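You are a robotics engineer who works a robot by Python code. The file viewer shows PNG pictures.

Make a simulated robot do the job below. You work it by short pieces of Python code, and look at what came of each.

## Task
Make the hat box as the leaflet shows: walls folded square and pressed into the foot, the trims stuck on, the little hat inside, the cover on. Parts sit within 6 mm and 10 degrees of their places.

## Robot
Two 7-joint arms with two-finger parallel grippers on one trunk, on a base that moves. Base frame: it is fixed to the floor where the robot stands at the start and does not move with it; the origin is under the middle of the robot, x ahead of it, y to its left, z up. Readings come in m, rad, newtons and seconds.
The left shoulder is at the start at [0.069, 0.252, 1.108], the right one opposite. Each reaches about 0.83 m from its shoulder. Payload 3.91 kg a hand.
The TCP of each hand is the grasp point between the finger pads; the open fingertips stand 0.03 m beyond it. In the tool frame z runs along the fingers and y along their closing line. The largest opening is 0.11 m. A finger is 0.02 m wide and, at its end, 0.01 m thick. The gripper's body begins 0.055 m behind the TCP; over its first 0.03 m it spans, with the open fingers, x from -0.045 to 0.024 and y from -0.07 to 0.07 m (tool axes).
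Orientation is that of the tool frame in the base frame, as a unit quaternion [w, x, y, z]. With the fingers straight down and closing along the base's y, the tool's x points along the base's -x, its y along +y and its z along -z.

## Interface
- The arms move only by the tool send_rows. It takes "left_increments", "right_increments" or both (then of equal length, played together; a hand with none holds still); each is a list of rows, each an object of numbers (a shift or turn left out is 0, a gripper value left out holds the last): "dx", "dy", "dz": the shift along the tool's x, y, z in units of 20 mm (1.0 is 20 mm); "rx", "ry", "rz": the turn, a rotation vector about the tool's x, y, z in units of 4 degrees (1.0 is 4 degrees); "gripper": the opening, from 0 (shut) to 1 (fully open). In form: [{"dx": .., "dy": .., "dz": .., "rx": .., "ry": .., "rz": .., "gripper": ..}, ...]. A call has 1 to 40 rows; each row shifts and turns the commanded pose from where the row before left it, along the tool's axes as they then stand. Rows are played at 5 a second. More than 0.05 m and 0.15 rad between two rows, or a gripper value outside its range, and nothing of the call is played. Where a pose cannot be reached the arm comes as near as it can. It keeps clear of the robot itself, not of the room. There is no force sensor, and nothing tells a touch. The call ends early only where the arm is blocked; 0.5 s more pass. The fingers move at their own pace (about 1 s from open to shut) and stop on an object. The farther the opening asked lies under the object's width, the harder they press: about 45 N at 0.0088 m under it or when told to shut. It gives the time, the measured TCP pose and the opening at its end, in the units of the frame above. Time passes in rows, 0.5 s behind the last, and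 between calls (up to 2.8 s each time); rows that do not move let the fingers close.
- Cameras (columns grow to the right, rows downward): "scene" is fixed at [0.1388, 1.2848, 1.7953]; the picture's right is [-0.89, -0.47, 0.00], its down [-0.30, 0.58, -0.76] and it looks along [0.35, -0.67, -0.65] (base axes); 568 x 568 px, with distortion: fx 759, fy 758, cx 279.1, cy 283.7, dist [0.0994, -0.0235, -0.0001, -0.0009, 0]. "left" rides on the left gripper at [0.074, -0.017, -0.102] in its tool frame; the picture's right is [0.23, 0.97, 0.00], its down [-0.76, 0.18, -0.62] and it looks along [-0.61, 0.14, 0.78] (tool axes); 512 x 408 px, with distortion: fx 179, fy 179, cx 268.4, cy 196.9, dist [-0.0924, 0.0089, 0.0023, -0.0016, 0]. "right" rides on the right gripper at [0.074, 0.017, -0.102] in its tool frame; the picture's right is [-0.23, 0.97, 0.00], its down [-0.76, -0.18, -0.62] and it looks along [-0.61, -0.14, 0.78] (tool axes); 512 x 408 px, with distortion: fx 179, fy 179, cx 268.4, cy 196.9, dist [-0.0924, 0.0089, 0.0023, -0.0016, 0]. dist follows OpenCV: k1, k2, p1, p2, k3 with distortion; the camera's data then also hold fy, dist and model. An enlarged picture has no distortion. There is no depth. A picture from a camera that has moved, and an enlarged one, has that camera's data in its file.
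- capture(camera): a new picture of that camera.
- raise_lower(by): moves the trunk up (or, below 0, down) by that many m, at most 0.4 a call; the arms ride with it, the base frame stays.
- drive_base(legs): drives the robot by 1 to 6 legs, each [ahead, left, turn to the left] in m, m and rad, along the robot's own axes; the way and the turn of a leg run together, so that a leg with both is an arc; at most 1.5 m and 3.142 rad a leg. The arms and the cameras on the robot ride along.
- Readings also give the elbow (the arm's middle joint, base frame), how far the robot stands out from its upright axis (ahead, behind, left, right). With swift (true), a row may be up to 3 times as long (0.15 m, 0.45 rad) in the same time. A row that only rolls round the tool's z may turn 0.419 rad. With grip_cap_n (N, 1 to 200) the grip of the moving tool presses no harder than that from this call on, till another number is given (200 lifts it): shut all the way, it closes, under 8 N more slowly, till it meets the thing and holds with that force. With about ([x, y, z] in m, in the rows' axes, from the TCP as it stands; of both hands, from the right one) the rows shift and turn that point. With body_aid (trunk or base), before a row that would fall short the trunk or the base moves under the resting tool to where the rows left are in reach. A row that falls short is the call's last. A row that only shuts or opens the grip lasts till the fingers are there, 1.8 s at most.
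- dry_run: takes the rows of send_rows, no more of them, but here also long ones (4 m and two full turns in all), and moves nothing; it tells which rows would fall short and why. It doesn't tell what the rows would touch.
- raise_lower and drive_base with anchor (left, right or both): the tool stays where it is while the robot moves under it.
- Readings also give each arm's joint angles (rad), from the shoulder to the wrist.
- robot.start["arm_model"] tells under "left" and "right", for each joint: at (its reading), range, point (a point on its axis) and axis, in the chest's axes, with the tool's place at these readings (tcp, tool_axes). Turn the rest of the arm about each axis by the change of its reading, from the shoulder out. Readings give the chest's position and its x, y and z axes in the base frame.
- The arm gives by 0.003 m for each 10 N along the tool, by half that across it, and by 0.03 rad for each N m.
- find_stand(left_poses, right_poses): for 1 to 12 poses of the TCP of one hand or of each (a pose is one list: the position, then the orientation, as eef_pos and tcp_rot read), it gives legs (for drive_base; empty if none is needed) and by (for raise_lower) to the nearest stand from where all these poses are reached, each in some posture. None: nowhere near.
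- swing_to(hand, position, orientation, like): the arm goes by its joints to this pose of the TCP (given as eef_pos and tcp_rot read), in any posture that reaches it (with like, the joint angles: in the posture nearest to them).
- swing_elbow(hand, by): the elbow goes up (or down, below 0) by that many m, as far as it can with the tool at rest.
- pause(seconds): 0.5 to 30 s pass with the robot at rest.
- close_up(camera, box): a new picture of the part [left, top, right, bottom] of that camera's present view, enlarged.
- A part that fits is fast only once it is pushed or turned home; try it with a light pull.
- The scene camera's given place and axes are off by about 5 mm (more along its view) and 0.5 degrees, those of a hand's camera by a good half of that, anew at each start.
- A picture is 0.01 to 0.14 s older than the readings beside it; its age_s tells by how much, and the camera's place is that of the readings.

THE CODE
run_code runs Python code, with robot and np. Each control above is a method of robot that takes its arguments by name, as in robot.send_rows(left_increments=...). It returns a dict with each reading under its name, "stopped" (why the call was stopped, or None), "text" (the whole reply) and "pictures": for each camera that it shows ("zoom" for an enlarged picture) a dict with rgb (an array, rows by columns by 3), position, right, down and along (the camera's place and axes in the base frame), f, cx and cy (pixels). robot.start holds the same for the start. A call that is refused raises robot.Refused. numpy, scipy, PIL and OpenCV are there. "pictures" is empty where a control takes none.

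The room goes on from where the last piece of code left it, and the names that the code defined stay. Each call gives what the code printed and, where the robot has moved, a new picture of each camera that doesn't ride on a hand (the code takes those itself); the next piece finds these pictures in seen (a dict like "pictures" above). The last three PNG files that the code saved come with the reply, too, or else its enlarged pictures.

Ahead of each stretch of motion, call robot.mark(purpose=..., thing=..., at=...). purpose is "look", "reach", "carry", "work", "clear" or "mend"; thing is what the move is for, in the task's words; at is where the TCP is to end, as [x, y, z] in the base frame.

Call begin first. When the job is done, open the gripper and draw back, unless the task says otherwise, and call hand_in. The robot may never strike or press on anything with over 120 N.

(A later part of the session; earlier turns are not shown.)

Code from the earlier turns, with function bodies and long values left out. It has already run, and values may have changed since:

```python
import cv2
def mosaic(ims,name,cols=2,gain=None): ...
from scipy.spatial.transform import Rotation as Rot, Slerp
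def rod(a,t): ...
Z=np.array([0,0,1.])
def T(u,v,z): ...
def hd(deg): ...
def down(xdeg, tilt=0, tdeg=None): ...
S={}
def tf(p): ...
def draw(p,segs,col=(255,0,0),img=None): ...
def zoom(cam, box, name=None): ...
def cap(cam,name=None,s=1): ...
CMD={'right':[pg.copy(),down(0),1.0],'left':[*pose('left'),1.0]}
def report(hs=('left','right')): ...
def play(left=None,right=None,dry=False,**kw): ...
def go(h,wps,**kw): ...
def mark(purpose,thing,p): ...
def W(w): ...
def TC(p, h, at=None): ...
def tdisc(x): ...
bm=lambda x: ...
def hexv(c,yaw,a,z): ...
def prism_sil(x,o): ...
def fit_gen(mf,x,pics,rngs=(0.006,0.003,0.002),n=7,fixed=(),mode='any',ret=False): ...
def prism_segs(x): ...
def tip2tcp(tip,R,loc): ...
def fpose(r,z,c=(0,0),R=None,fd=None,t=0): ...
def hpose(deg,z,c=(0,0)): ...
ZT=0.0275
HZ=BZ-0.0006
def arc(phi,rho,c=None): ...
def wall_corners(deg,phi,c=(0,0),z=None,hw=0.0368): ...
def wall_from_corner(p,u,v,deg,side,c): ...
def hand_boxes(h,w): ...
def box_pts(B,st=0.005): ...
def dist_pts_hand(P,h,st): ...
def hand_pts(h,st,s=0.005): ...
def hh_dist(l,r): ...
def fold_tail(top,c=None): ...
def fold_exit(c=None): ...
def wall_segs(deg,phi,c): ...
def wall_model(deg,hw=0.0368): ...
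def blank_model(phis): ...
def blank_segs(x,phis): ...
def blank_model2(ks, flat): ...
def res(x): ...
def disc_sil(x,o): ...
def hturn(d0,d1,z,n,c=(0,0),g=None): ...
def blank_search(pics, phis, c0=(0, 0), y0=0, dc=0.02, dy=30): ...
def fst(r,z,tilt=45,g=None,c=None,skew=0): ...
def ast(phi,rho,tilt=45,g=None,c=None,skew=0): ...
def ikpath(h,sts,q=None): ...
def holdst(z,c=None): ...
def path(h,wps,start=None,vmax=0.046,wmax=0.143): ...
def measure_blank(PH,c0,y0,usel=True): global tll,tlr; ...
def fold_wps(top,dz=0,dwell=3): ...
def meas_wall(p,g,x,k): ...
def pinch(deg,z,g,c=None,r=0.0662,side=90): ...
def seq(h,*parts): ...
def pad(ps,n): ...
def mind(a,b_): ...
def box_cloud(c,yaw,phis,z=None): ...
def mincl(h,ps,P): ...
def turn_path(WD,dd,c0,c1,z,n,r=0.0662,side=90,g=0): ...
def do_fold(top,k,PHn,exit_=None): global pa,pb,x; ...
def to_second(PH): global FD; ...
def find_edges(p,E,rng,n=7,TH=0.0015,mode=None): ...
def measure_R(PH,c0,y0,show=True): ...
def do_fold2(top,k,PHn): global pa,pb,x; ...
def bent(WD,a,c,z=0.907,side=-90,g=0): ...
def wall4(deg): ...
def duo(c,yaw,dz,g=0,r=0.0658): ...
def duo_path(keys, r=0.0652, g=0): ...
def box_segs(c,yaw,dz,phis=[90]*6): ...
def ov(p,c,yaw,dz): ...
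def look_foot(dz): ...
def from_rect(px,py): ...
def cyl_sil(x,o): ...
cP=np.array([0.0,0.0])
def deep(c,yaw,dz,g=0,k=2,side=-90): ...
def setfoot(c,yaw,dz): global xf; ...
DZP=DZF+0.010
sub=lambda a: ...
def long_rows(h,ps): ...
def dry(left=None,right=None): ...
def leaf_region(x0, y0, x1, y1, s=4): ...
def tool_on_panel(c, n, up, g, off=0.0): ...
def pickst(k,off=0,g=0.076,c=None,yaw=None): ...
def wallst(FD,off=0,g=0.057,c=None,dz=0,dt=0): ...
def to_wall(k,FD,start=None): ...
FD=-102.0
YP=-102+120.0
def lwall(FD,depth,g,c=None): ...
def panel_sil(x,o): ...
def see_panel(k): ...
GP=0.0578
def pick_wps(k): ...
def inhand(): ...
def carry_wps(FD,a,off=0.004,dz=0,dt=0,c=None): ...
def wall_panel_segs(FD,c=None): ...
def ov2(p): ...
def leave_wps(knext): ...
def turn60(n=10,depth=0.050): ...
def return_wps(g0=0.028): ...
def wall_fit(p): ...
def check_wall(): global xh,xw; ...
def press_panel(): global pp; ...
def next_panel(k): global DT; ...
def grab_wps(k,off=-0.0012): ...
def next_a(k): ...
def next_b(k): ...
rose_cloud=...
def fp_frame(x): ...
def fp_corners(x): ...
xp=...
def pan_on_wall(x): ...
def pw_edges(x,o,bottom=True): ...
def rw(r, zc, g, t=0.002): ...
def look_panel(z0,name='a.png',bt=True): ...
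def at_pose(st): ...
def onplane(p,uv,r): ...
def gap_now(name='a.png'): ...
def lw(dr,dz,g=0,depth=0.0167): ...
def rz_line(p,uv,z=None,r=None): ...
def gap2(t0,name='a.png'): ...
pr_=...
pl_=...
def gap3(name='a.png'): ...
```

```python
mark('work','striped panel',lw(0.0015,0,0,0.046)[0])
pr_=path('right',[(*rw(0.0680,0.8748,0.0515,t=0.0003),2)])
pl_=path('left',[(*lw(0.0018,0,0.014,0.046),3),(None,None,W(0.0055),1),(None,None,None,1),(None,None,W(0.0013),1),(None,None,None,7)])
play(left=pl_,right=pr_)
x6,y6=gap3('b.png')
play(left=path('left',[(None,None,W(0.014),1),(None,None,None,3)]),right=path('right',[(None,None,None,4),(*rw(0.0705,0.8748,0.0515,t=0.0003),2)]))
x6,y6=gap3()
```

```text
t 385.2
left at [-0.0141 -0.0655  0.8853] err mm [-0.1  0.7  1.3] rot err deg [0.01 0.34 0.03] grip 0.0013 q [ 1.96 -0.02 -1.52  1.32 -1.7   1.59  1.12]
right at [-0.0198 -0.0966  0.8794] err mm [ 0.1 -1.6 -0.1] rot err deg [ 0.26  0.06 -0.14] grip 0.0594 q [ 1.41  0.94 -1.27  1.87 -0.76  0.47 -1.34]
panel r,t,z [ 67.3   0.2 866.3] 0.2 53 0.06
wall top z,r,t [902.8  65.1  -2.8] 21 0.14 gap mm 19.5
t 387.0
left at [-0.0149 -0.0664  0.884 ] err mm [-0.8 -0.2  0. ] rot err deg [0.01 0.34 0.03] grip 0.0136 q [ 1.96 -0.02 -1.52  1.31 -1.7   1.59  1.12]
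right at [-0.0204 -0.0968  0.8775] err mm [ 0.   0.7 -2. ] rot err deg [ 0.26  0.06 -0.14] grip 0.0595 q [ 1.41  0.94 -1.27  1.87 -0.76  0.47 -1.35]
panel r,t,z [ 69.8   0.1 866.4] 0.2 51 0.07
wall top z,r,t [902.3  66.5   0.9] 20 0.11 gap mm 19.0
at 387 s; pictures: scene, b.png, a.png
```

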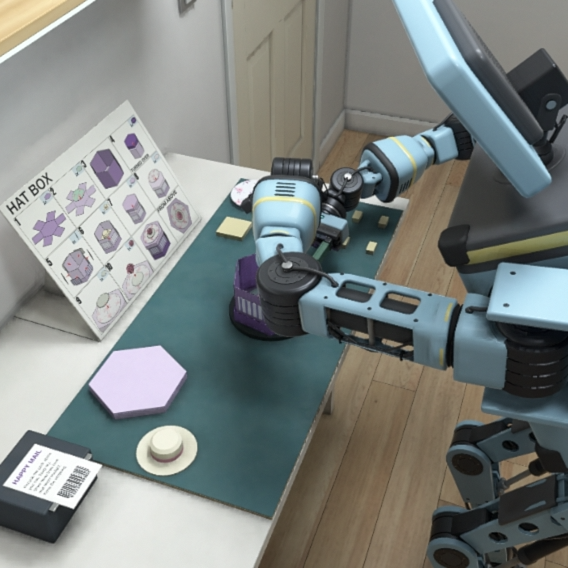

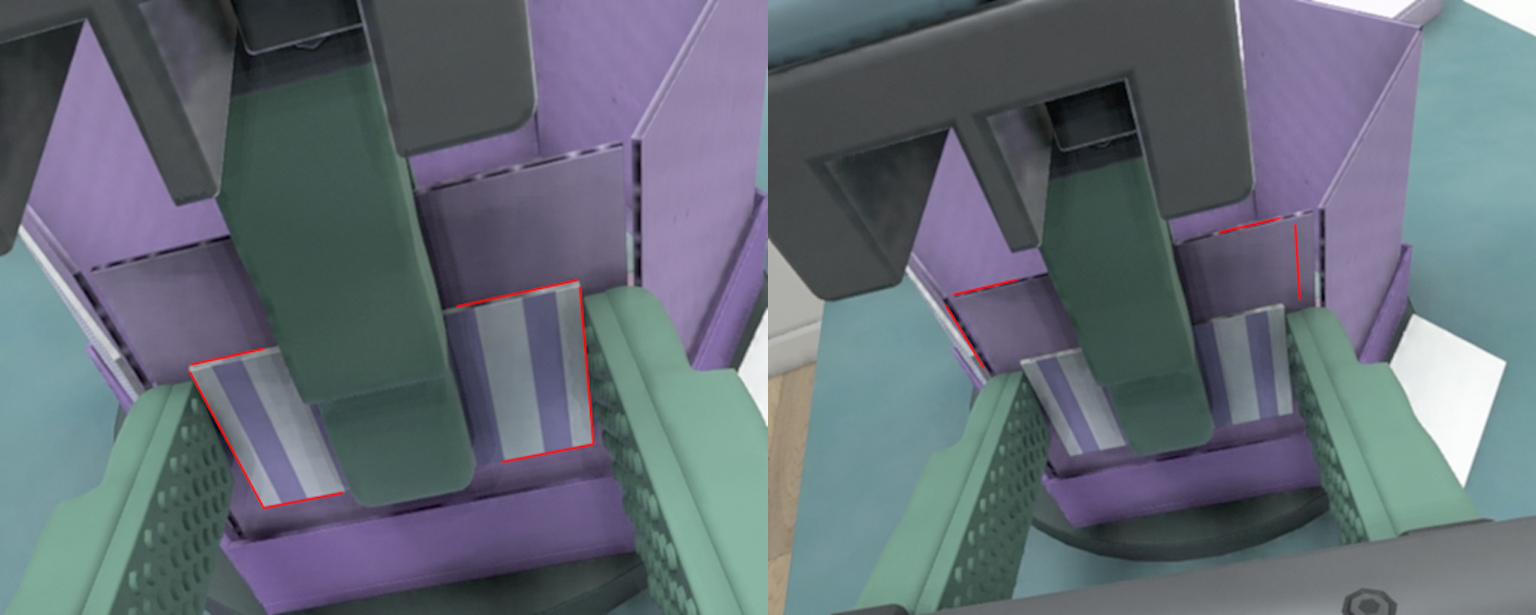

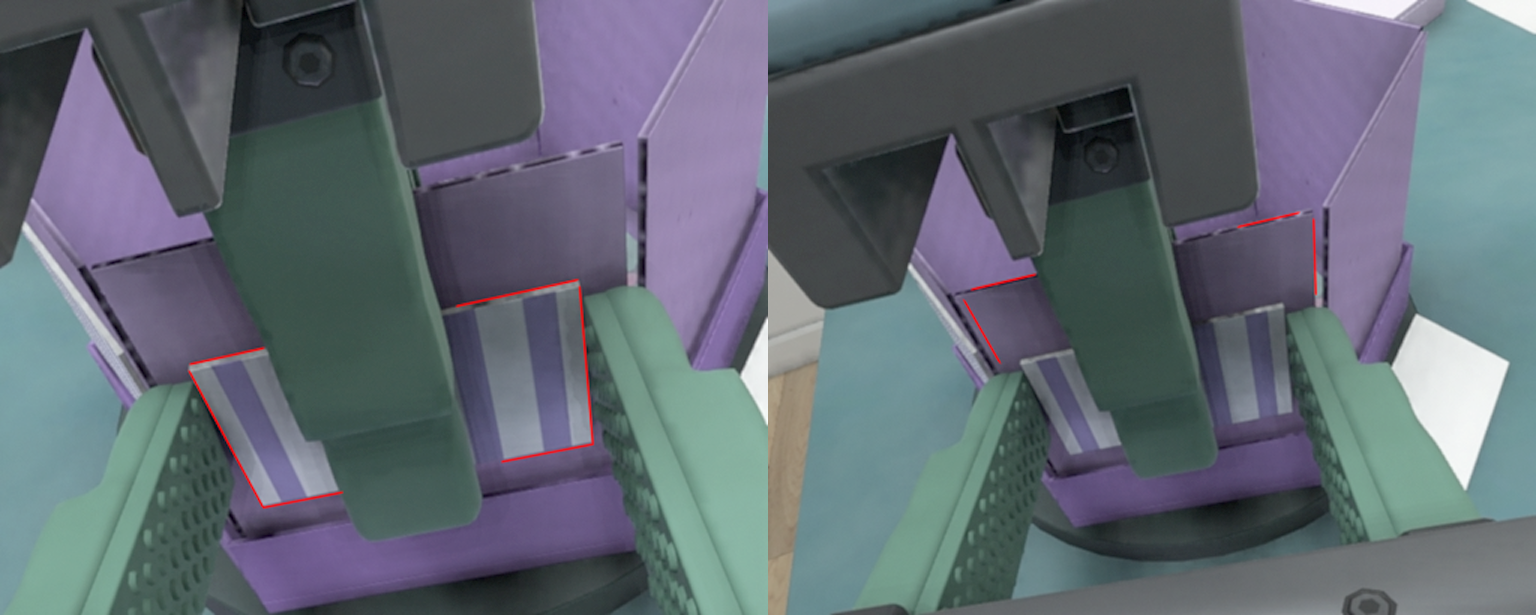

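```python
ZE=0.0293
xp0=xp.copy(); xp0[2]=0.8168
def fpick(x,al=20,off=0.0,g=0.076,s_out=0.0100,zc=0.8094):
    c,o,t,n=fp_frame(x); hdg=np.degrees(x[3]); R=down(hdg,al,hdg+180)
    q=c+o*s_out-n*0.0015; k=(q[2]-zc)/n[2]; q=q-n*k   # outer corner of the fingertips, just over the mat
    return (q-R@np.array([0.0097,0,ZE+off]),R,W(g)),k
for al in (18,20,22,25):
    st,k=fpick(xp0,al,s_out=0.0095); c,o,t,n=fp_frame(xp0)
    ic=st[0]+st[1]@np.array([-0.0097,0,ZE])
    print(al,'outer depth',round(k*1000,1),'inner depth',round(((c-n*0.0015-ic)@n)*1000,1),'inner r,z',round((ic-T(0,0,0))@hd(-42.7)*1000,1),ic[2].round(4),'clear',mincl('right',[st],box_cloud(cP,YP,[89]*6,HZ+DZP)))
```

```text
18 outer depth 2.3 inner depth 4.6 inner r,z 77.6 0.8154 clear [6]
20 outer depth 2.3 inner depth 3.9 inner r,z 77.8 0.816 clear [9]
22 outer depth 2.3 inner depth 3.2 inner r,z 78.1 0.8167 clear [12]
25 outer depth 2.3 inner depth 2.2 inner r,z 78.5 0.8176 clear [14]
at 387 s; pictures: none, as the robot has not moved
```

```python
HC0=T(0,0,0.930)+hd(FD)*0.125   # centre of the panel at the hand-over
def r_hold_pose(x,st,c):
    # right-hand pose that puts the panel (gripped from pose st while lying at x) upright at c, its back toward FD
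    pc,o,t,n=fp_frame(x); pc=pc-n*0.00075
    A=np.stack([o,np.cross(n,o),n],1); B=np.stack([Z,np.cross(hd(FD),Z),hd(FD)],1); M=B@A.T
    return (c+M@(st[0]-pc),M@st[1],st[2])
def lhand(xdeg,dz,g,c=None):
    c=HC0 if c is None else c
    return (c+Z*(0.017+ZT+dz),down(xdeg),W(g))
stp,_=fpick(xp0); sth,_=fpick(xp0,off=0.025)
a=wallst(FD,0.045,0.076,dz=0.012)
mid=((a[0]+sth[0])/2+Z*0.03+hd(-72)*0.03,Slerp([0,1],Rot.from_matrix([a[1],sth[1]]))(0.5).as_matrix(),None)
sth2,_=fpick(xp0,off=0.05); sth2=(sth2[0]+hd(-42.7)*0.012,sth2[1],sth2[2])
pr_=path('right',[(*rw(0.0677,0.8748,0.0515,t=0.0003),2),(None,None,W(0.076),1),(None,None,None,3),(*a,4),(*mid,8),(*sth2,8),(*sth,3)])
LWAIT=(T(-0.07,-0.01,0.985),down(-150),W(0.028))
pl_=path('left',[(None,None,None,2),(None,None,W(0.028),1),(None,None,None,2),(*lwall(FD,-0.02,0.028),4),(T(-0.05,-0.03,0.975),down(-70),None,7),(*LWAIT,10)])
print(len(pr_),len(pl_),'apart',mind(pl_,pr_)); BC=box_cloud(cP,YP,[89]*6,HZ+DZP)
print(mincl('right',pr_,BC)); print(mincl('left',pl_,BC)); print(mincl('right',pr_,rose_cloud))
hold=r_hold_pose(xp0,(stp[0],stp[1],W(GP)),HC0)
for r in ikpath('right',pr_[8::4]+[stp,sth2,mid[:2]+(0.5,),hold]): print(r)
for r in ikpath('left',pl_[8::5]+[lhand(-192,-0.014,0.02),lhand(-130,-0.014,0),lhand(-70,-0.014,0),lhand(-12,-0.014,0),lwall(FD+60,0.016,0)]+[lwall(FD-k,0.016,0) for k in (0,40,80,120,160,198)]): print(r)
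print('hand-over apart',hh_dist(lhand(-192,-0.014,0.02),hold))
dry(left=pl_,right=pr_+[stp])
```

```text
37 33 apart 15.7
[3, 2, 2, 2, 2, 2, 8, 22, 36, 43, 42, 40, 37, 33, 28, 23, 19, 15, 12, 9, 6, 5, 7, 13, 19, 24, 30, 35, 39, 42, 45, 45, 45, 42, 35, 26, 22]
[5, 5, 12, 12, 12, 12, 13, 16, 24, 27, 30, 32, 35, 37, 39, 41, 42, 44, 45, 46, 48, 49, 50, 50, 51, 52, 53, 53, 54, 54, 55, 55, 55]
[67, 68, 68, 68, 68, 68, 67, 65, 64, 63, 65, 69, 75, 82, 92, 97, 102, 108, 114, 120, 125, 129, 133, 137, 141, 145, 150, 155, 161, 167, 173, 178, 182, 183, 182, 178, 176]
(np.float64(0.0), np.float64(0.0), np.float64(0.63), 3, array([ 1.36,  1.02, -1.21,  1.88, -0.7 ,  0.53, -1.41]), array([-0.29, -0.51,  0.99]), array([-0.07, -0.31,  0.93]))
(np.float64(0.0), np.float64(0.0), np.float64(0.59), 3, array([ 1.46,  1.06, -1.31,  1.92, -0.77,  0.45, -1.19]), array([-0.29, -0.52,  1.01]), array([-0.07, -0.31,  0.95]))
(np.float64(0.0), np.float64(0.0), np.float64(0.53), 3, array([ 2.07,  1.01, -1.92,  1.99, -1.21,  0.24, -0.17]), array([-0.25, -0.51,  1.1 ]), array([-0.07, -0.28,  0.99]))
(np.float64(0.0), np.float64(0.0), np.float64(0.31), 2, array([ 2.44,  0.79, -2.26,  1.92, -1.39,  0.35,  0.7 ]), array([-0.2 , -0.46,  1.18]), array([-0.03, -0.24,  1.04]))
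(np.float64(0.0), np.float64(0.0), np.float64(0.34), 2, array([ 2.45,  0.61, -2.22,  1.71, -1.15,  0.66,  0.95]), array([-0.17, -0.41,  1.2 ]), array([ 0.02, -0.2 ,  1.07]))
(np.float64(0.0), np.float64(0.0), np.float64(0.38), 2, array([ 2.37,  0.38, -2.19,  1.32, -0.87,  1.05,  1.14]), array([-0.14, -0.34,  1.19]), array([ 0.09, -0.16,  1.08]))
(np.float64(0.0), np.float64(0.0), np.float64(0.39), 2, array([ 2.26,  0.2 , -2.17,  0.95, -0.72,  1.33,  1.25]), array([-0.12, -0.28,  1.15]), array([ 0.14, -0.13,  1.07]))
(np.float64(0.0), np.float64(0.0), np.float64(0.4), 2, array([ 2.23,  0.18, -2.17,  1.  , -0.75,  1.27,  1.31]), array([-0.12, -0.28,  1.14]), array([ 0.13, -0.12,  1.04]))
(np.float64(0.0), np.float64(0.0), np.float64(0.4), 2, array([ 2.19,  0.18, -2.16,  1.01, -0.77,  1.23,  1.32]), array([-0.11, -0.28,  1.13]), array([ 0.12, -0.11,  1.02]))
(np.float64(0.0), np.float64(0.0), np.float64(0.44), 2, array([ 2.23,  0.19, -2.12,  0.92, -0.76,  1.36,  1.27]), array([-0.12, -0.28,  1.14]), array([ 0.14, -0.13,  1.07]))
(np.float64(0.0), np.float64(0.0), np.float64(0.4), 2, array([ 2.4 ,  0.78, -2.17,  1.88, -1.41,  0.48,  0.8 ]), array([-0.2 , -0.46,  1.17]), array([-0.02, -0.24,  1.05]))
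(np.float64(0.0), np.float64(0.0), np.float64(0.21), 2, array([ 2.19,  0.96, -2.36,  1.86, -2.28, -0.85,  0.42]), array([-0.24, -0.5 ,  1.11]), array([-0.07, -0.33,  0.91]))
(np.float64(0.0), np.float64(0.0), np.float64(0.33), 5, array([ 2.07, -0.02, -1.46,  1.31, -1.61,  1.68,  1.12]), array([-0.12,  0.22,  1.11]), array([-0.01, -0.06,  1.14]))
(np.float64(0.0), np.float64(0.0), np.float64(0.31), 5, array([ 2.09,  0.04, -1.44,  1.43, -1.57,  1.7 ,  0.79]), array([-0.12,  0.24,  1.12]), array([-0.03, -0.05,  1.16]))
(np.float64(0.0), np.float64(0.0), np.float64(0.3), 5, array([ 2.11,  0.11, -1.44,  1.57, -1.54,  1.71,  0.23]), array([-0.12,  0.27,  1.12]), array([-0.05, -0.03,  1.16]))
(np.float64(0.0), np.float64(0.0), np.float64(0.29), 5, array([ 2.11,  0.15, -1.43,  1.63, -1.53,  1.71, -0.35]), array([-0.12,  0.28,  1.12]), array([-0.06, -0.02,  1.17]))
(np.float64(0.0), np.float64(0.0), np.float64(0.29), 5, array([ 2.12,  0.17, -1.42,  1.68, -1.51,  1.72, -0.92]), array([-0.12,  0.29,  1.13]), array([-0.07, -0.01,  1.17]))
(np.float64(0.0), np.float64(0.0), np.float64(0.21), 1, array([ 2.11, -0.19, -1.48,  1.14, -1.58,  1.66, -2.02]), array([-0.13,  0.17,  1.12]), array([-0.03, -0.12,  1.15]))
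(np.float64(0.0), np.float64(0.0), np.float64(0.21), 1, array([ 2.11, -0.19, -1.48,  1.14, -1.57,  1.66, -0.94]), array([-0.13,  0.17,  1.12]), array([-0.03, -0.12,  1.15]))
(np.float64(0.0), np.float64(0.0), np.float64(0.21), 1, array([ 2.12, -0.19, -1.49,  1.14, -1.57,  1.66,  0.11]), array([-0.13,  0.17,  1.12]), array([-0.03, -0.12,  1.15]))
(np.float64(0.0), np.float64(0.0), np.float64(0.21), 1, array([ 2.12, -0.19, -1.49,  1.14, -1.56,  1.65,  1.12]), array([-0.13,  0.17,  1.13]), array([-0.03, -0.12,  1.15]))
(np.float64(0.0), np.float64(0.0), np.float64(0.35), 1, array([ 2.05, -0.05, -1.55,  1.05, -1.6 ,  1.58,  1.93]), array([-0.12,  0.22,  1.1 ]), array([ 0.05, -0.04,  1.1 ]))
(np.float64(0.0), np.float64(0.0), np.float64(0.39), 1, array([ 2.06, -0.01, -1.56,  1.32, -1.59,  1.58,  1.12]), array([-0.12,  0.23,  1.1 ]), array([-0.01, -0.06,  1.1 ]))
(np.float64(0.0), np.float64(0.0), np.float64(0.43), 5, array([ 2.06,  0.09, -1.57,  1.56, -1.59,  1.57,  0.55]), array([-0.12,  0.26,  1.1 ]), array([-0.05, -0.04,  1.1 ]))
(np.float64(0.0), np.float64(0.0), np.float64(0.44), 5, array([ 2.07,  0.23, -1.57,  1.73, -1.58,  1.57, -0.11]), array([-0.12,  0.31,  1.11]), array([-0.07,  0.  ,  1.1 ]))
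(np.float64(0.0), np.float64(0.0), np.float64(0.45), 5, array([ 2.07,  0.34, -1.58,  1.76, -1.58,  1.56, -0.89]), array([-0.13,  0.34,  1.11]), array([-0.05,  0.04,  1.1 ]))
(np.float64(0.0), np.float64(0.0), np.float64(0.45), 5, array([ 2.08,  0.36, -1.58,  1.64, -1.57,  1.56, -1.73]), array([-0.13,  0.35,  1.11]), array([-0.01,  0.07,  1.1 ]))
(np.float64(0.0), np.float64(0.0), np.float64(0.45), 5, array([ 2.08,  0.28, -1.59,  1.43, -1.57,  1.56, -2.52]), array([-0.12,  0.32,  1.11]), array([0.03, 0.06, 1.1 ]))
hand-over apart 0.018858099334069935
dry: every row is in reach
at 387 s; pictures: scene
```

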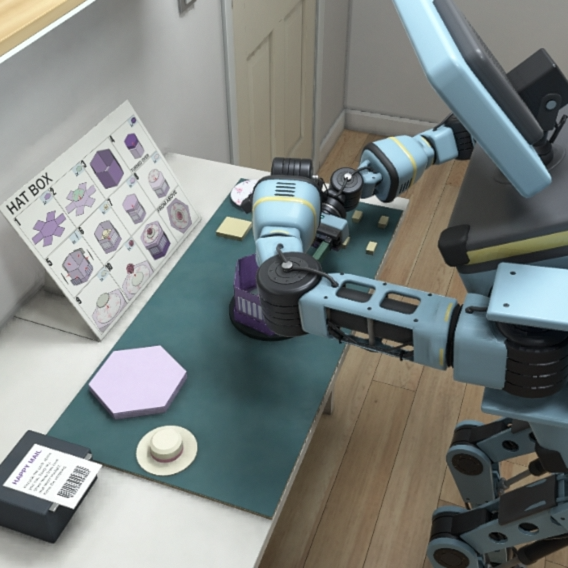

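```python
HT=np.radians(15); HUP=Z*np.cos(HT)-hd(FD)*np.sin(HT); HN=hd(FD)*np.cos(HT)+Z*np.sin(HT); HC0=T(0,0,0.925)+hd(FD)*0.135
def r_hold_pose(x,st,c):
    pc,o,t,n=fp_frame(x); pc=pc-n*0.00075
    A=np.stack([o,np.cross(n,o),n],1); B=np.stack([HUP,np.cross(HN,HUP),HN],1); M=B@A.T
    return (c+M@(st[0]-pc),M@st[1],st[2])
def lhand(xdeg,dz,g,c=None):
    c=HC0 if c is None else c
    return (c+HUP*(0.017+ZT+dz),down(xdeg,15,FD),W(g))
print(lhand(-12,0,0)[1][:,2]@HUP)
mid=((a[0]+sth[0])/2+Z*0.03+hd(-72)*0.052,mid[1],None)
pr_=path('right',[(*rw(0.0677,0.8748,0.0515,t=0.0003),2),(None,None,W(0.076),1),(None,None,None,3),(*a,4),(*mid,8),(*sth2,8),(*sth,3)])
print(len(pr_),len(pl_),'apart',mind(pl_,pr_)); print(mincl('right',pr_,BC))
hold=r_hold_pose(xp0,(stp[0],stp[1],W(GP)),HC0)
for r in ikpath('right',pr_[8::8]+[stp,sth2,mid[:2]+(0.5,),hold]): print(r)
assert min(mincl('right',pr_[8:],BC))>12
mark('mend','striped panel',stp[0])
play(left=pl_,right=pr_)
zr=zoom('right',[185,75,345,203]); pfh=TC(zr,'right')
def fp_edges(x,o):
    c,o_,t,n=fp_frame(x); cs=fp_corners(x); return [(cs[0],cs[1],t),(cs[1],cs[2],o_),(cs[2],cs[3],-t),(cs[3],cs[0],-o_)]
xp1,n,e=fit_gen(fp_edges,xp0,[pfh],rngs=(0.004,0.002,0.001),n=11,mode='red'); print(xp1[:3],np.degrees(xp1[3:]),n,e)
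print([tf(c).round(4) for c in fp_corners(xp1)])
mosaic([cv2.resize(draw(pfh,[e_[:2] for e_ in fp_edges(xp1,None)]),None,fx=1.5,fy=1.5),cv2.resize(cap('right')['rgb'],None,fx=1.5,fy=1.5)],'a.png',gain=0.8)
```

```text
-1.0
37 33 apart 15.7
[3, 2, 2, 2, 2, 2, 8, 21, 35, 43, 45, 45, 44, 42, 40, 36, 33, 30, 27, 26, 26, 26, 28, 31, 35, 39, 43, 45, 47, 48, 49, 48, 46, 42, 35, 26, 22]
(np.float64(0.0), np.float64(0.0), np.float64(0.63), 3, array([ 1.36,  1.02, -1.21,  1.88, -0.7 ,  0.53, -1.4 ]), array([-0.29, -0.51,  0.99]), array([-0.07, -0.31,  0.93]))
(np.float64(0.0), np.float64(0.0), np.float64(0.55), 3, array([ 2.01,  1.05, -1.84,  1.96, -1.13,  0.3 , -0.28]), array([-0.26, -0.52,  1.09]), array([-0.06, -0.3 ,  0.99]))
(np.float64(0.0), np.float64(0.0), np.float64(0.38), 2, array([ 2.43,  0.66, -2.19,  1.69, -1.16,  0.7 ,  0.9 ]), array([-0.18, -0.43,  1.19]), array([ 0.02, -0.22,  1.07]))
(np.float64(0.0), np.float64(0.0), np.float64(0.4), 2, array([ 2.26,  0.2 , -2.16,  0.95, -0.73,  1.33,  1.25]), array([-0.12, -0.28,  1.15]), array([ 0.14, -0.14,  1.07]))
(np.float64(0.0), np.float64(0.0), np.float64(0.4), 2, array([ 2.19,  0.17, -2.17,  1.01, -0.77,  1.22,  1.32]), array([-0.11, -0.28,  1.13]), array([ 0.12, -0.11,  1.02]))
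(np.float64(0.0), np.float64(0.0), np.float64(0.43), 2, array([ 2.24,  0.19, -2.13,  0.92, -0.75,  1.35,  1.27]), array([-0.12, -0.28,  1.15]), array([ 0.14, -0.13,  1.07]))
(np.float64(0.0), np.float64(0.0), np.float64(0.42), 2, array([ 2.37,  0.83, -2.14,  1.85, -1.34,  0.51,  0.68]), array([-0.21, -0.47,  1.16]), array([-0.02, -0.26,  1.05]))
(np.float64(0.0), np.float64(0.0), np.float64(0.56), 3, array([ 1.32,  1.12, -1.09,  1.95, -0.56,  0.57, -1.47]), array([-0.31, -0.53,  1.  ]), array([-0.08, -0.34,  0.96]))
t 395.0
left at [-0.0692 -0.0088  0.9839] err mm [ 0.8  1.2 -1.1] rot err deg [-0.18 -0.18 -0.25] grip 0.0274 q [ 2.08  0.18 -1.4   1.69 -1.54  1.74 -1.1 ]
right at [ 0.0791 -0.0706  0.8657] err mm [0.6 0.8 2. ] rot err deg [ 0.08  0.05 -0.17] grip 0.0764 q [ 2.19  0.19 -2.11  0.99 -0.81  1.28  1.32]
[ 0.0663 -0.0599  0.8162] [-43.8385  24.7948  -0.2739] 44 0.06
[array([ 0.0759, -0.0275,  0.8232]), array([ 0.0982, -0.0489,  0.8089]), array([ 0.0567, -0.0923,  0.8092]), array([ 0.0344, -0.0709,  0.8234])]
at 395 s; pictures: scene, a.png
```

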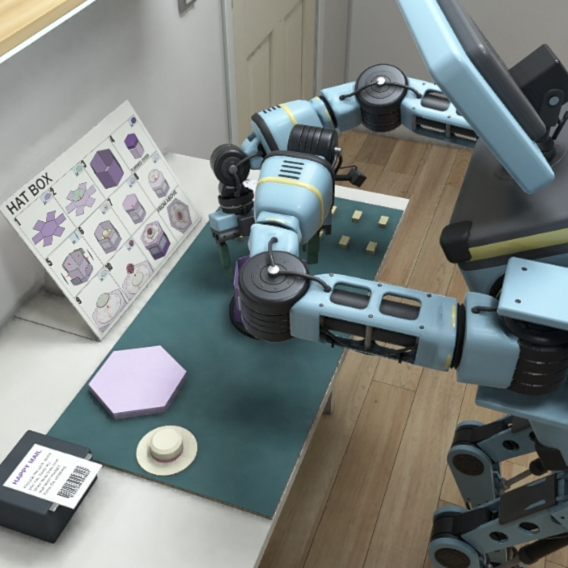

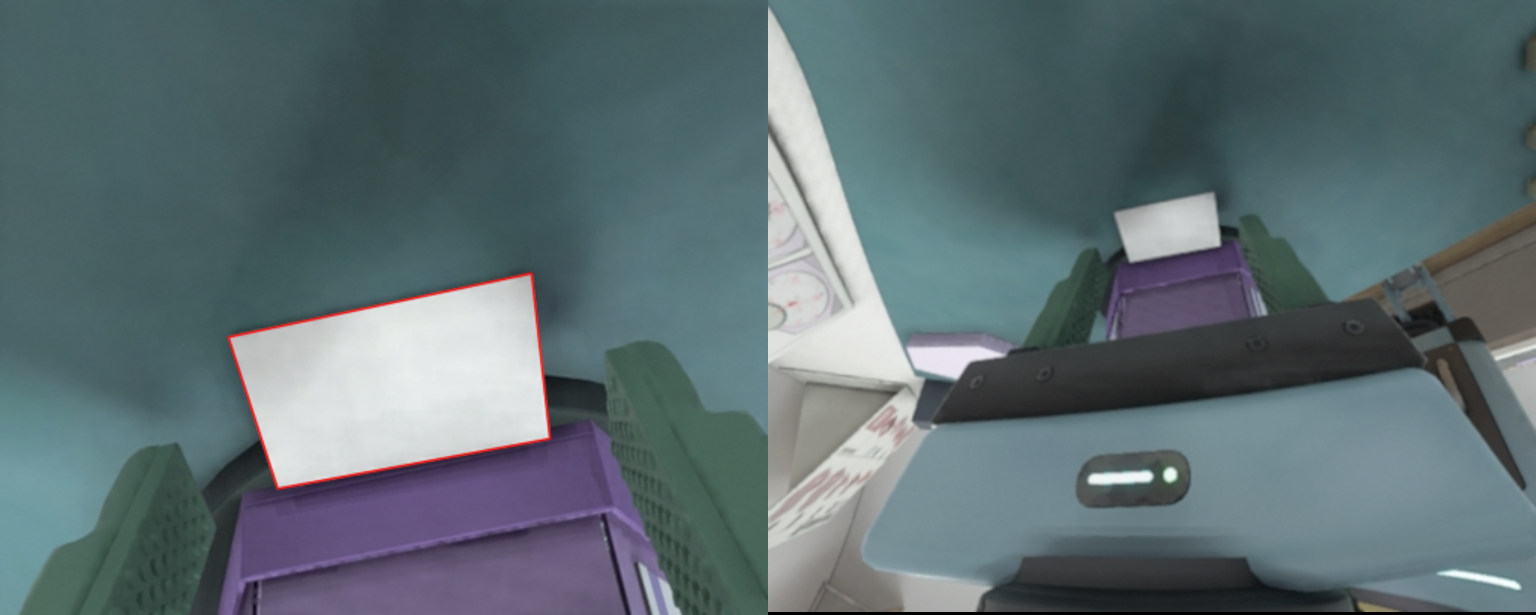

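```python
xp1[5]=0
stp,k=fpick(xp1,20,s_out=0.0106,zc=0.8085); print(k)
go('right',[(*stp,5),(None,None,W(0.0565),1),(None,None,None,3)])
def fp_look(x0,name='a.png',box=[195,95,335,207]):
    zr=zoom('right',box); p=TC(zr,'right')
    x,n,e=fit_gen(fp_edges,x0,[p],rngs=(0.003,0.0015,0.001),n=11,mode='red'); print(x[:3],np.degrees(x[3:]),n,e)
    mosaic([cv2.resize(i,None,fx=1.5,fy=1.5,interpolation=cv2.INTER_CUBIC) for i in (draw(p,[e_[:2] for e_ in fp_edges(x,None)]),zr['rgb'])],name,gain=0.8); return x
xp2=fp_look(xp1)
```

```text
0.002071135113950408
t 398.8
right at [ 0.0738 -0.0666  0.8391] err mm [ 1.  -0.4 -0.3] rot err deg [ 0.03  0.22 -0.33] grip 0.0595 q [ 2.15  0.18 -2.12  1.   -0.82  1.23  1.34]
[ 0.0655 -0.0589  0.8162] [-44.3707  25.274    0.0306] 28 0.04
at 399 s; pictures: scene, a.png
```

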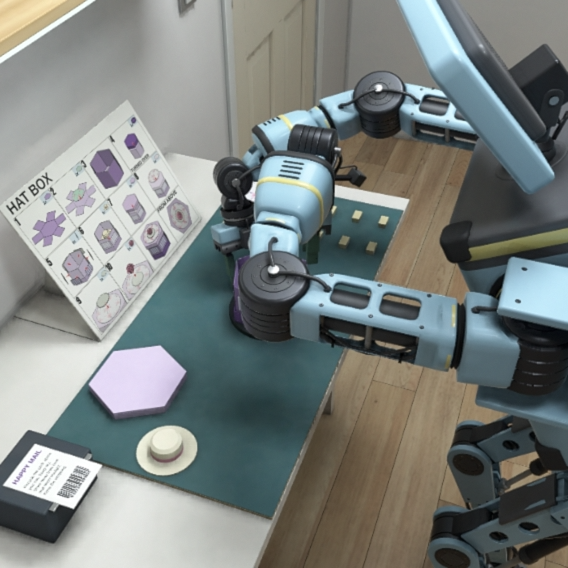

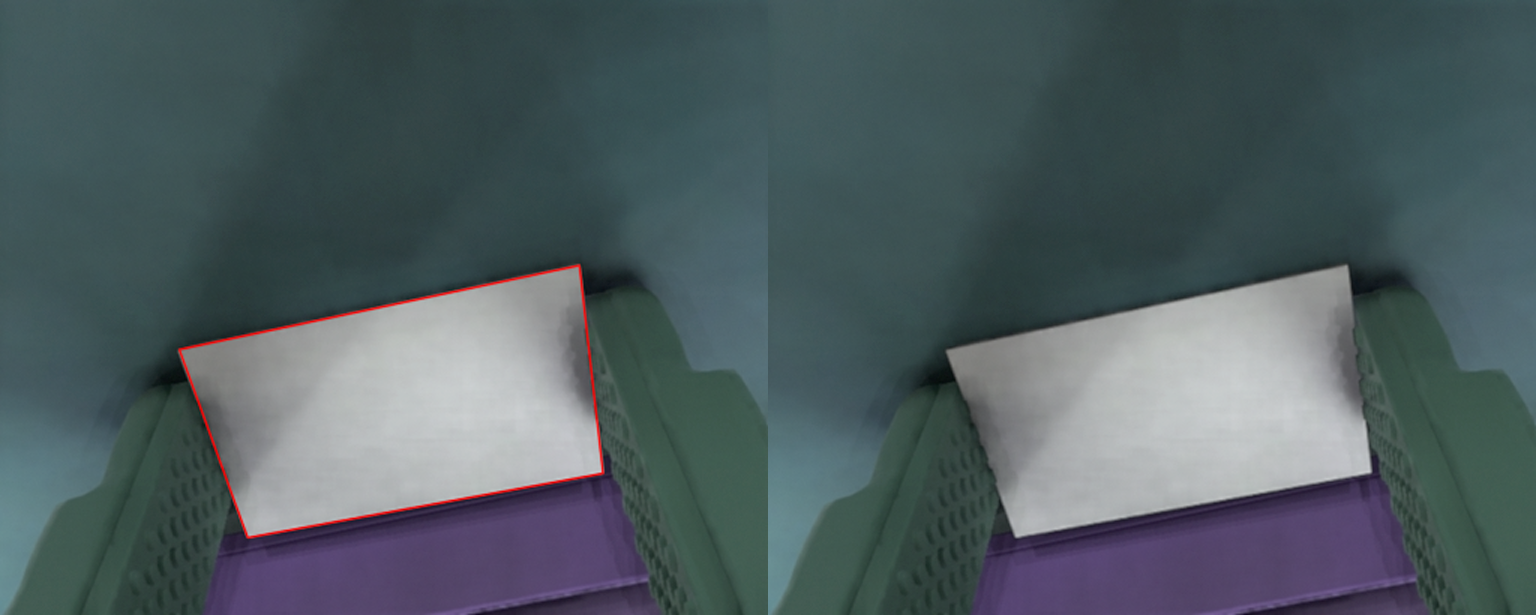

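```python
def inhand_fp(name='a.png'):
    zr=zoom('right',[195,95,335,207]); p=TC(zr,'right',at=stp[:2])
    x,n,e=fit_gen(fp_edges,xp2,[p],rngs=(0.003,0.0015,0.001),n=11,mode='any'); print('in hand',((x[:3]-xp2[:3])*1000).round(1),np.degrees(x[3:]-xp2[3:]).round(1),n,e)
    return x,draw(p,[e_[:2] for e_ in fp_edges(x,None)])
G5=W(0.0565)
up1=(stp[0]-stp[1][:,2]*0.025+hd(-44)*0.004,stp[1],G5)
go('right',[(*up1,3)])
x,im=inhand_fp(); assert np.abs(x[:3]-xp2[:3]).max()<0.002
hold=r_hold_pose(x,(stp[0],stp[1],G5),HC0)
m1=(T(0.065,-0.125,0.895),Slerp([0,1],Rot.from_matrix([stp[1],hold[1]]))(0.25).as_matrix(),None)
m2=(T(0.01,-0.165,0.92),Slerp([0,1],Rot.from_matrix([stp[1],hold[1]]))(0.7).as_matrix(),None)
pr_=path('right',[(*m1,6),(*m2,8),(*hold,7)])
pl_=path('left',[(None,None,None,12),(*lhand(-192,0.012,0.020),13)])
print(len(pr_),len(pl_),'apart',mind(pl_,pr_)); print(mincl('right',pr_,BC)); print(mincl('left',pl_,BC))
for r in ikpath('right',pr_[2::3]): print(r[:5])
assert min(mincl('right',pr_,BC))>15 and mind(pl_,pr_)>15
play(left=pl_,right=pr_)
xh5,im=inhand_fp()
def pan_world(x):
    # centre (mid-thickness), up, long axis, back normal of the panel held by the right hand, in the commanded frame
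    pc,o,t,n=fp_frame(x); pc=pc-n*0.00075; M=CMD['right'][1]@stp[1].T
    return CMD['right'][0]+M@(pc-stp[0]),M@o,M@t,M@n
def box_segs(c,u,t,n):
    cs=[c+u*a*0.017+t*b_*0.03 for a,b_ in((-1,-1),(1,-1),(1,1),(-1,1))]; return [(cs[i],cs[(i+1)%4]) for i in range(4)]
zl=zoom('left',[170,90,350,234]); pl=TC(zl,'left'); pw=pan_world(xh5)
mosaic([cv2.resize(i,None,fx=1.5,fy=1.5,interpolation=cv2.INTER_CUBIC) for i in (im,cap('right')['rgb'],draw(pl,box_segs(*pw)),zl['rgb'])],'a.png',gain=0.8)
```

```text
t 399.8
right at [ 0.0828 -0.0744  0.8639] err mm [1.  0.5 1.1] rot err deg [-0.01  0.11 -0.32] grip 0.0595 q [ 2.18  0.2  -2.11  0.98 -0.81  1.28  1.33]
in hand [ 0.3 -0.1 -0.1] [ 0.6  1.7 -0.8] 44 0.08
23 25 apart 23.0
[28, 32, 34, 37, 39, 39, 38, 36, 33, 33, 36, 41, 47, 52, 56, 59, 62, 64, 67, 68, 69, 70, 69]
[55, 55, 55, 55, 55, 55, 55, 55, 55, 55, 55, 55, 55, 54, 53, 53, 51, 50, 49, 48, 50, 53, 57, 61, 62]
(np.float64(0.0), np.float64(0.0), np.float64(0.46), 2, array([ 2.26,  0.35, -2.11,  1.25, -0.93,  1.1 ,  1.27]))
(np.float64(0.0), np.float64(0.0), np.float64(0.46), 2, array([ 2.34,  0.57, -2.11,  1.58, -1.15,  0.83,  1.12]))
(np.float64(0.0), np.float64(0.0), np.float64(0.46), 2, array([ 2.35,  0.77, -2.11,  1.8 , -1.36,  0.6 ,  0.95]))
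(np.float64(0.0), np.float64(0.0), np.float64(0.49), 2, array([ 2.28,  0.96, -2.08,  1.94, -1.44,  0.38,  0.6 ]))
(np.float64(0.0), np.float64(0.0), np.float64(0.52), 3, array([ 2.03,  1.11, -1.84,  1.99, -1.14,  0.29, -0.12]))
(np.float64(0.0), np.float64(0.0), np.float64(0.54), 3, array([ 1.56,  1.15, -1.37,  1.97, -0.73,  0.4 , -0.95]))
(np.float64(0.0), np.float64(0.0), np.float64(0.59), 3, array([ 1.3 ,  1.11, -1.1 ,  1.92, -0.53,  0.58, -1.45]))
t 405.5
left at [-0.0239 -0.1184  0.9785] err mm [ 1.1 -0.7 -1.1] rot err deg [-0.28 -0.09  0.08] grip 0.0194 q [ 2.01 -0.05 -1.34  1.29 -1.58  1.55 -2.02]
right at [-0.0301 -0.1555  0.9293] err mm [ 2.7  1.7 -0.9] rot err deg [ 0.41  0.01 -0.14] grip 0.0595 q [ 1.25  1.08 -1.03  1.9  -0.52  0.64 -1.53]
in hand [ 0.3 -0.  -0.2] [ 0.4  0.8 -0.7] 44 0.08
at 405 s; pictures: scene, a.png
```

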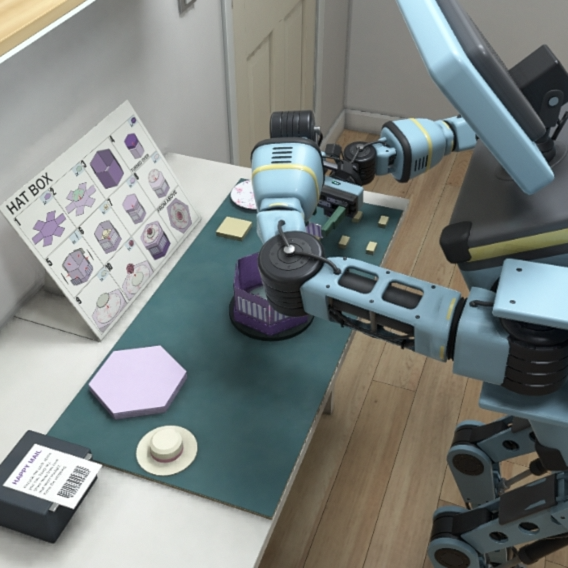

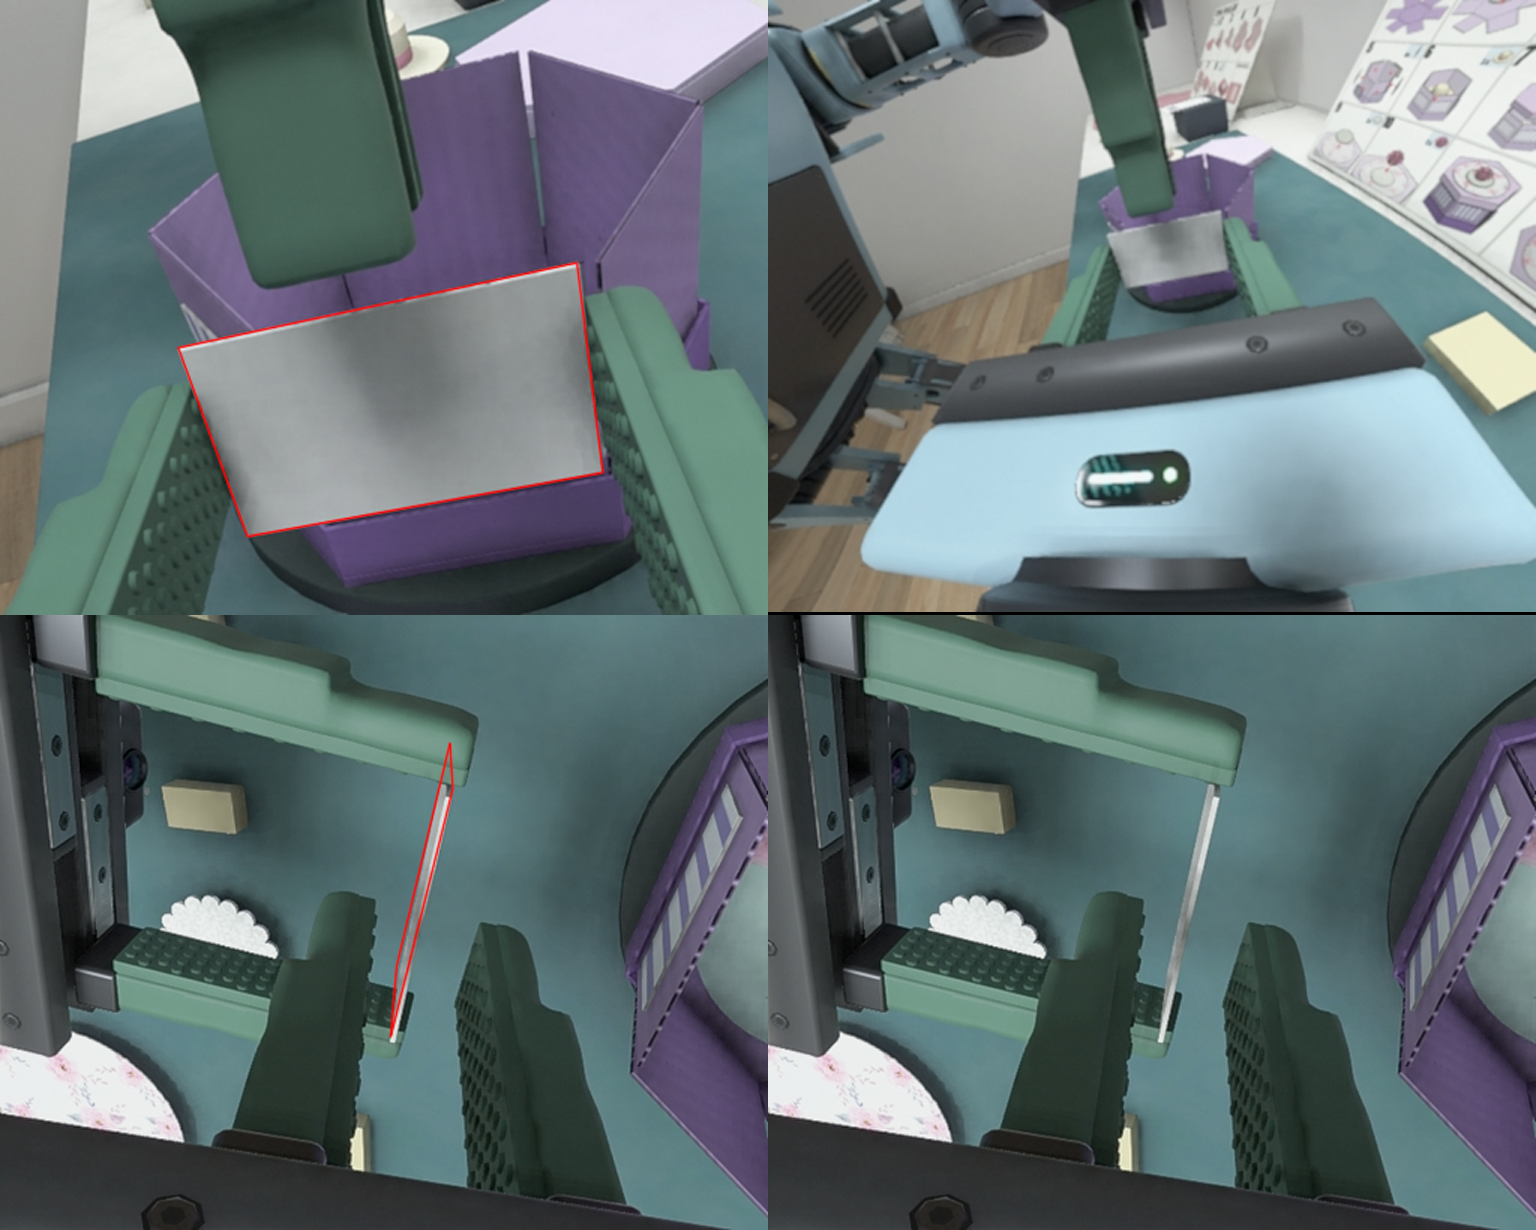

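```python
cH,uH,tH,nH=pan_world(xh5); print((tf(cH)-tf(HC0))*1000)
Ld=lhand(-192,-0.014,0.020,cH)
pl_=path('left',[(*Ld,4),(None,None,W(0.005),1),(None,None,None,1),(None,None,0,1),(None,None,None,2)])
play(left=pl_)
assert S['left_grip_width']<0.002
x,im=inhand_fp()
def r_front(off,g,c=None):
    c=cH if c is None else c
    return tool_on_panel(c-HN*0.00075,HN,HUP,g,off)
bk=(CMD['right'][0]+HN*0.045-HUP*0.005,Slerp([0,1],Rot.from_matrix([CMD['right'][1],r_front(0,0.076)[1]]))(0.5).as_matrix(),W(0.076))
pr_=path('right',[(None,None,W(0.076),1),(None,None,None,3),(*bk,4),(*r_front(0.045,0.076),12),(None,None,None,8),(*r_front(0.016,0.076),4)])
s=np.linspace(0,1,25)[1:]; s=0.7*s+0.3*(3*s**2-2*s**3)
pl_=[tuple(CMD['left'])]*7+[lhand(-192+180*k_,-0.014,0,cH) for k_ in s]
print(len(pr_),len(pl_),'apart',mind(pl_,pr_))
# clearance of the turning panel from the right hand
cl=[]
for l_,r_ in zip(pad(pl_,len(pr_))[7:],pr_[7:]):
    P=np.array([cH+l_[1][:,0]*a_+HUP*b_ for a_ in (-0.03,0,0.03) for b_ in (-0.017,0,0.017)]); cl.append(round(dist_pts_hand(P,'right',r_)*1000))
print(cl)
mosaic([cv2.resize(im,None,fx=1.5,fy=1.5)],'a.png',gain=0.8)
```

```text
[-0.0198  0.0821  0.0193]
t 407.8
left at [-0.0258 -0.1224  0.9549] err mm [0.6 1.8 0.4] rot err deg [-0.17 -0.01 -0.16] grip 0.0001 q [ 1.98 -0.06 -1.36  1.29 -1.61  1.51 -2.02]
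in hand [ 0.2 -0.  -0.2] [ 0.5  2.8 -0.8] 39 0.06
32 31 apart 27.9
[41, 38, 35, 32, 30, 28, 27, 28, 30, 33, 36, 40, 36, 33, 30, 28, 28, 28, 30, 32, 35, 33, 27, 20, 16]
at 408 s; pictures: scene, a.png
```

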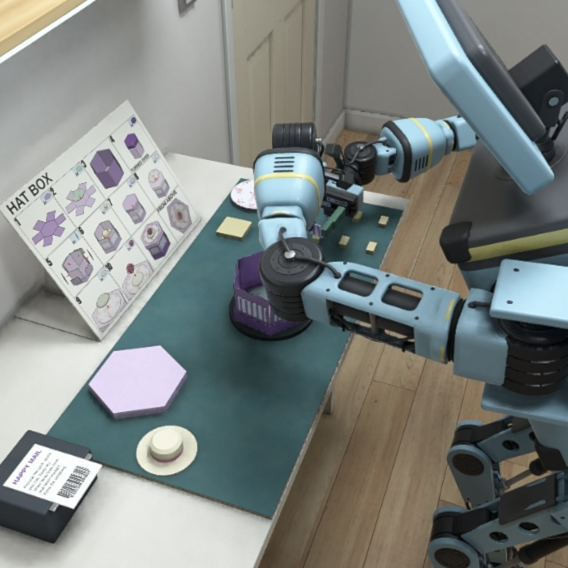

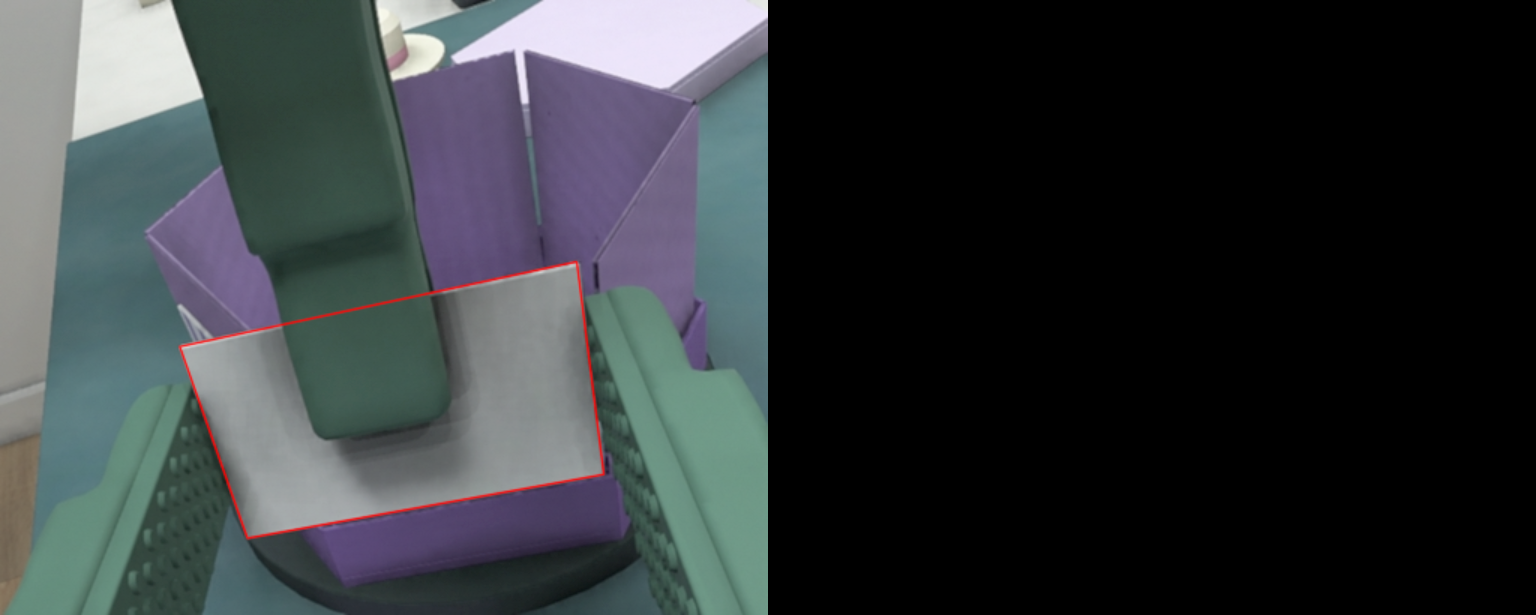

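```python
play(left=pl_,right=pr_)
def held_edges(x,o):
    # printed face of the panel in the left hand: offsets along normal, long axis, up; then lean, yaw, spin
    t0=np.cross(HUP,HN); M=rod(t0,x[3])@rod(HUP,x[4])@rod(HN,x[5]); c=cH+HN*(0.00075+x[0])+t0*x[1]+HUP*x[2]; n,t,u=M@HN,M@t0,M@HUP; P=lambda a,b_:c+t*a+u*b_
    return [(P(-0.03,0.017),P(-0.03,-0.017),-t),(P(0.03,0.017),P(0.03,-0.017),t),(P(-0.03,0.017)-n*0.0015,P(-0.015,0.017)-n*0.0015,u),(P(0.03,0.017)-n*0.0015,P(0.013,0.017)-n*0.0015,u),(P(-0.03,-0.017),P(0.03,-0.017),-u)]
zr=zoom('right',[195,85,335,197]); p=TC(zr,'right')
xq,n,e=fit_gen(held_edges,np.zeros(6),[p],rngs=(0.003,0.0015,0.0008),n=9,mode='any',fixed=(3,4)); print((xq[:3]*1000).round(1),np.degrees(xq[3:]).round(1),n,e)
zl=zoom('left',[170,90,350,234])
mosaic([cv2.resize(i,None,fx=1.5,fy=1.5,interpolation=cv2.INTER_CUBIC) for i in (draw(p,[e_[:2] for e_ in held_edges(xq,None)]),zl['rgb'])],'a.png',gain=0.8)
```

```text
t 414.8
left at [-0.0261 -0.1236  0.9535] err mm [ 0.3  0.7 -1. ] rot err deg [ 0.06  0.22 -0.02] grip 0.0001 q [ 1.95 -0.07 -1.33  1.29 -1.65  1.53  1.12]
right at [-0.0352 -0.169   0.9396] err mm [ 1.   1.6 -0.9] rot err deg [ 0.37  0.31 -0.18] grip 0.0764 q [ 1.61  1.16 -1.26  2.   -1.03  0.71 -0.91]
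[ 0.1  0.7 -2.5] [0.  0.  0.7] 39 0.04
at 415 s; pictures: scene, a.png
```

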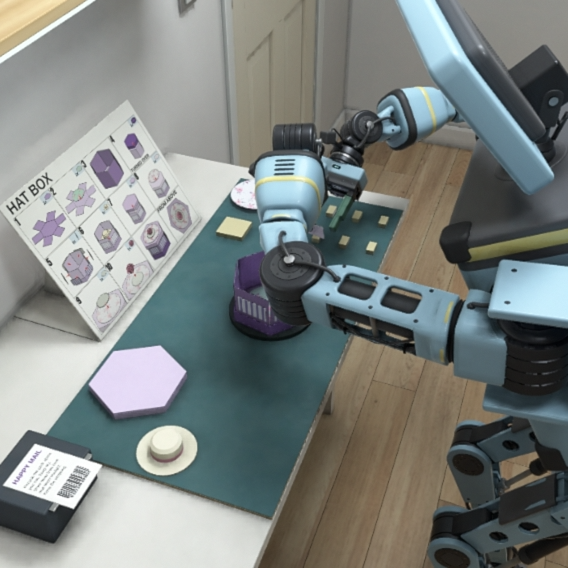

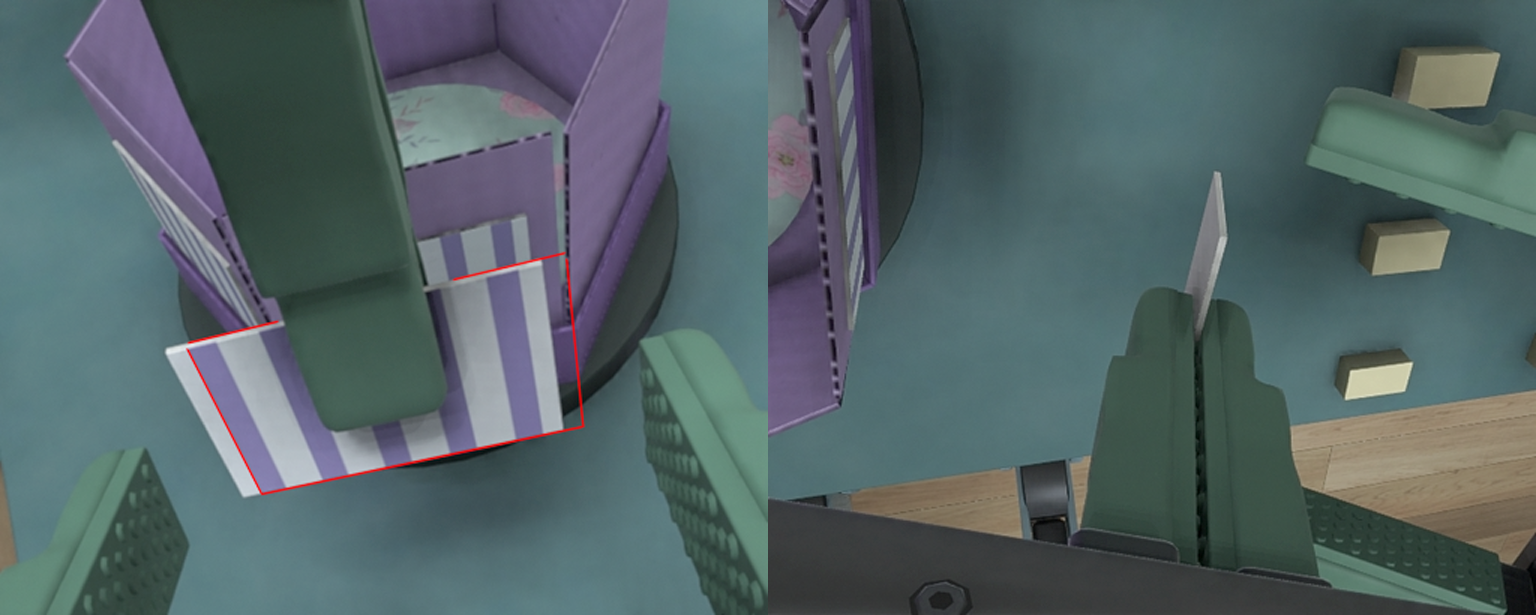

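```python
xq,n,e=fit_gen(held_edges,[0,-0.0028,-0.0025,0,0,0],[p],rngs=(0.0015,0.001,0.0008),n=9,mode='any',fixed=(3,4)); print((xq[:3]*1000).round(1),np.degrees(xq[3:]).round(1),n,e)
xq2,n,e=fit_gen(held_edges,xq,[p],rngs=(0.001,0.0008),n=9,mode='any'); print((xq2[:3]*1000).round(1),np.degrees(xq2[3:]).round(1),n,e)
mosaic([cv2.resize(i,None,fx=1.5,fy=1.5,interpolation=cv2.INTER_CUBIC) for i in (draw(p,[e_[:2] for e_ in held_edges(xq,None)]),)],'a.png',gain=0.8)
```

```text
[ 0.1 -2.8 -2.5] [0.  0.  0.7] 45 0.03
[ 0.4 -2.8 -2.3] [ 0.5 -0.4  0.9] 45 0.04
at 415 s; pictures: a.png
```

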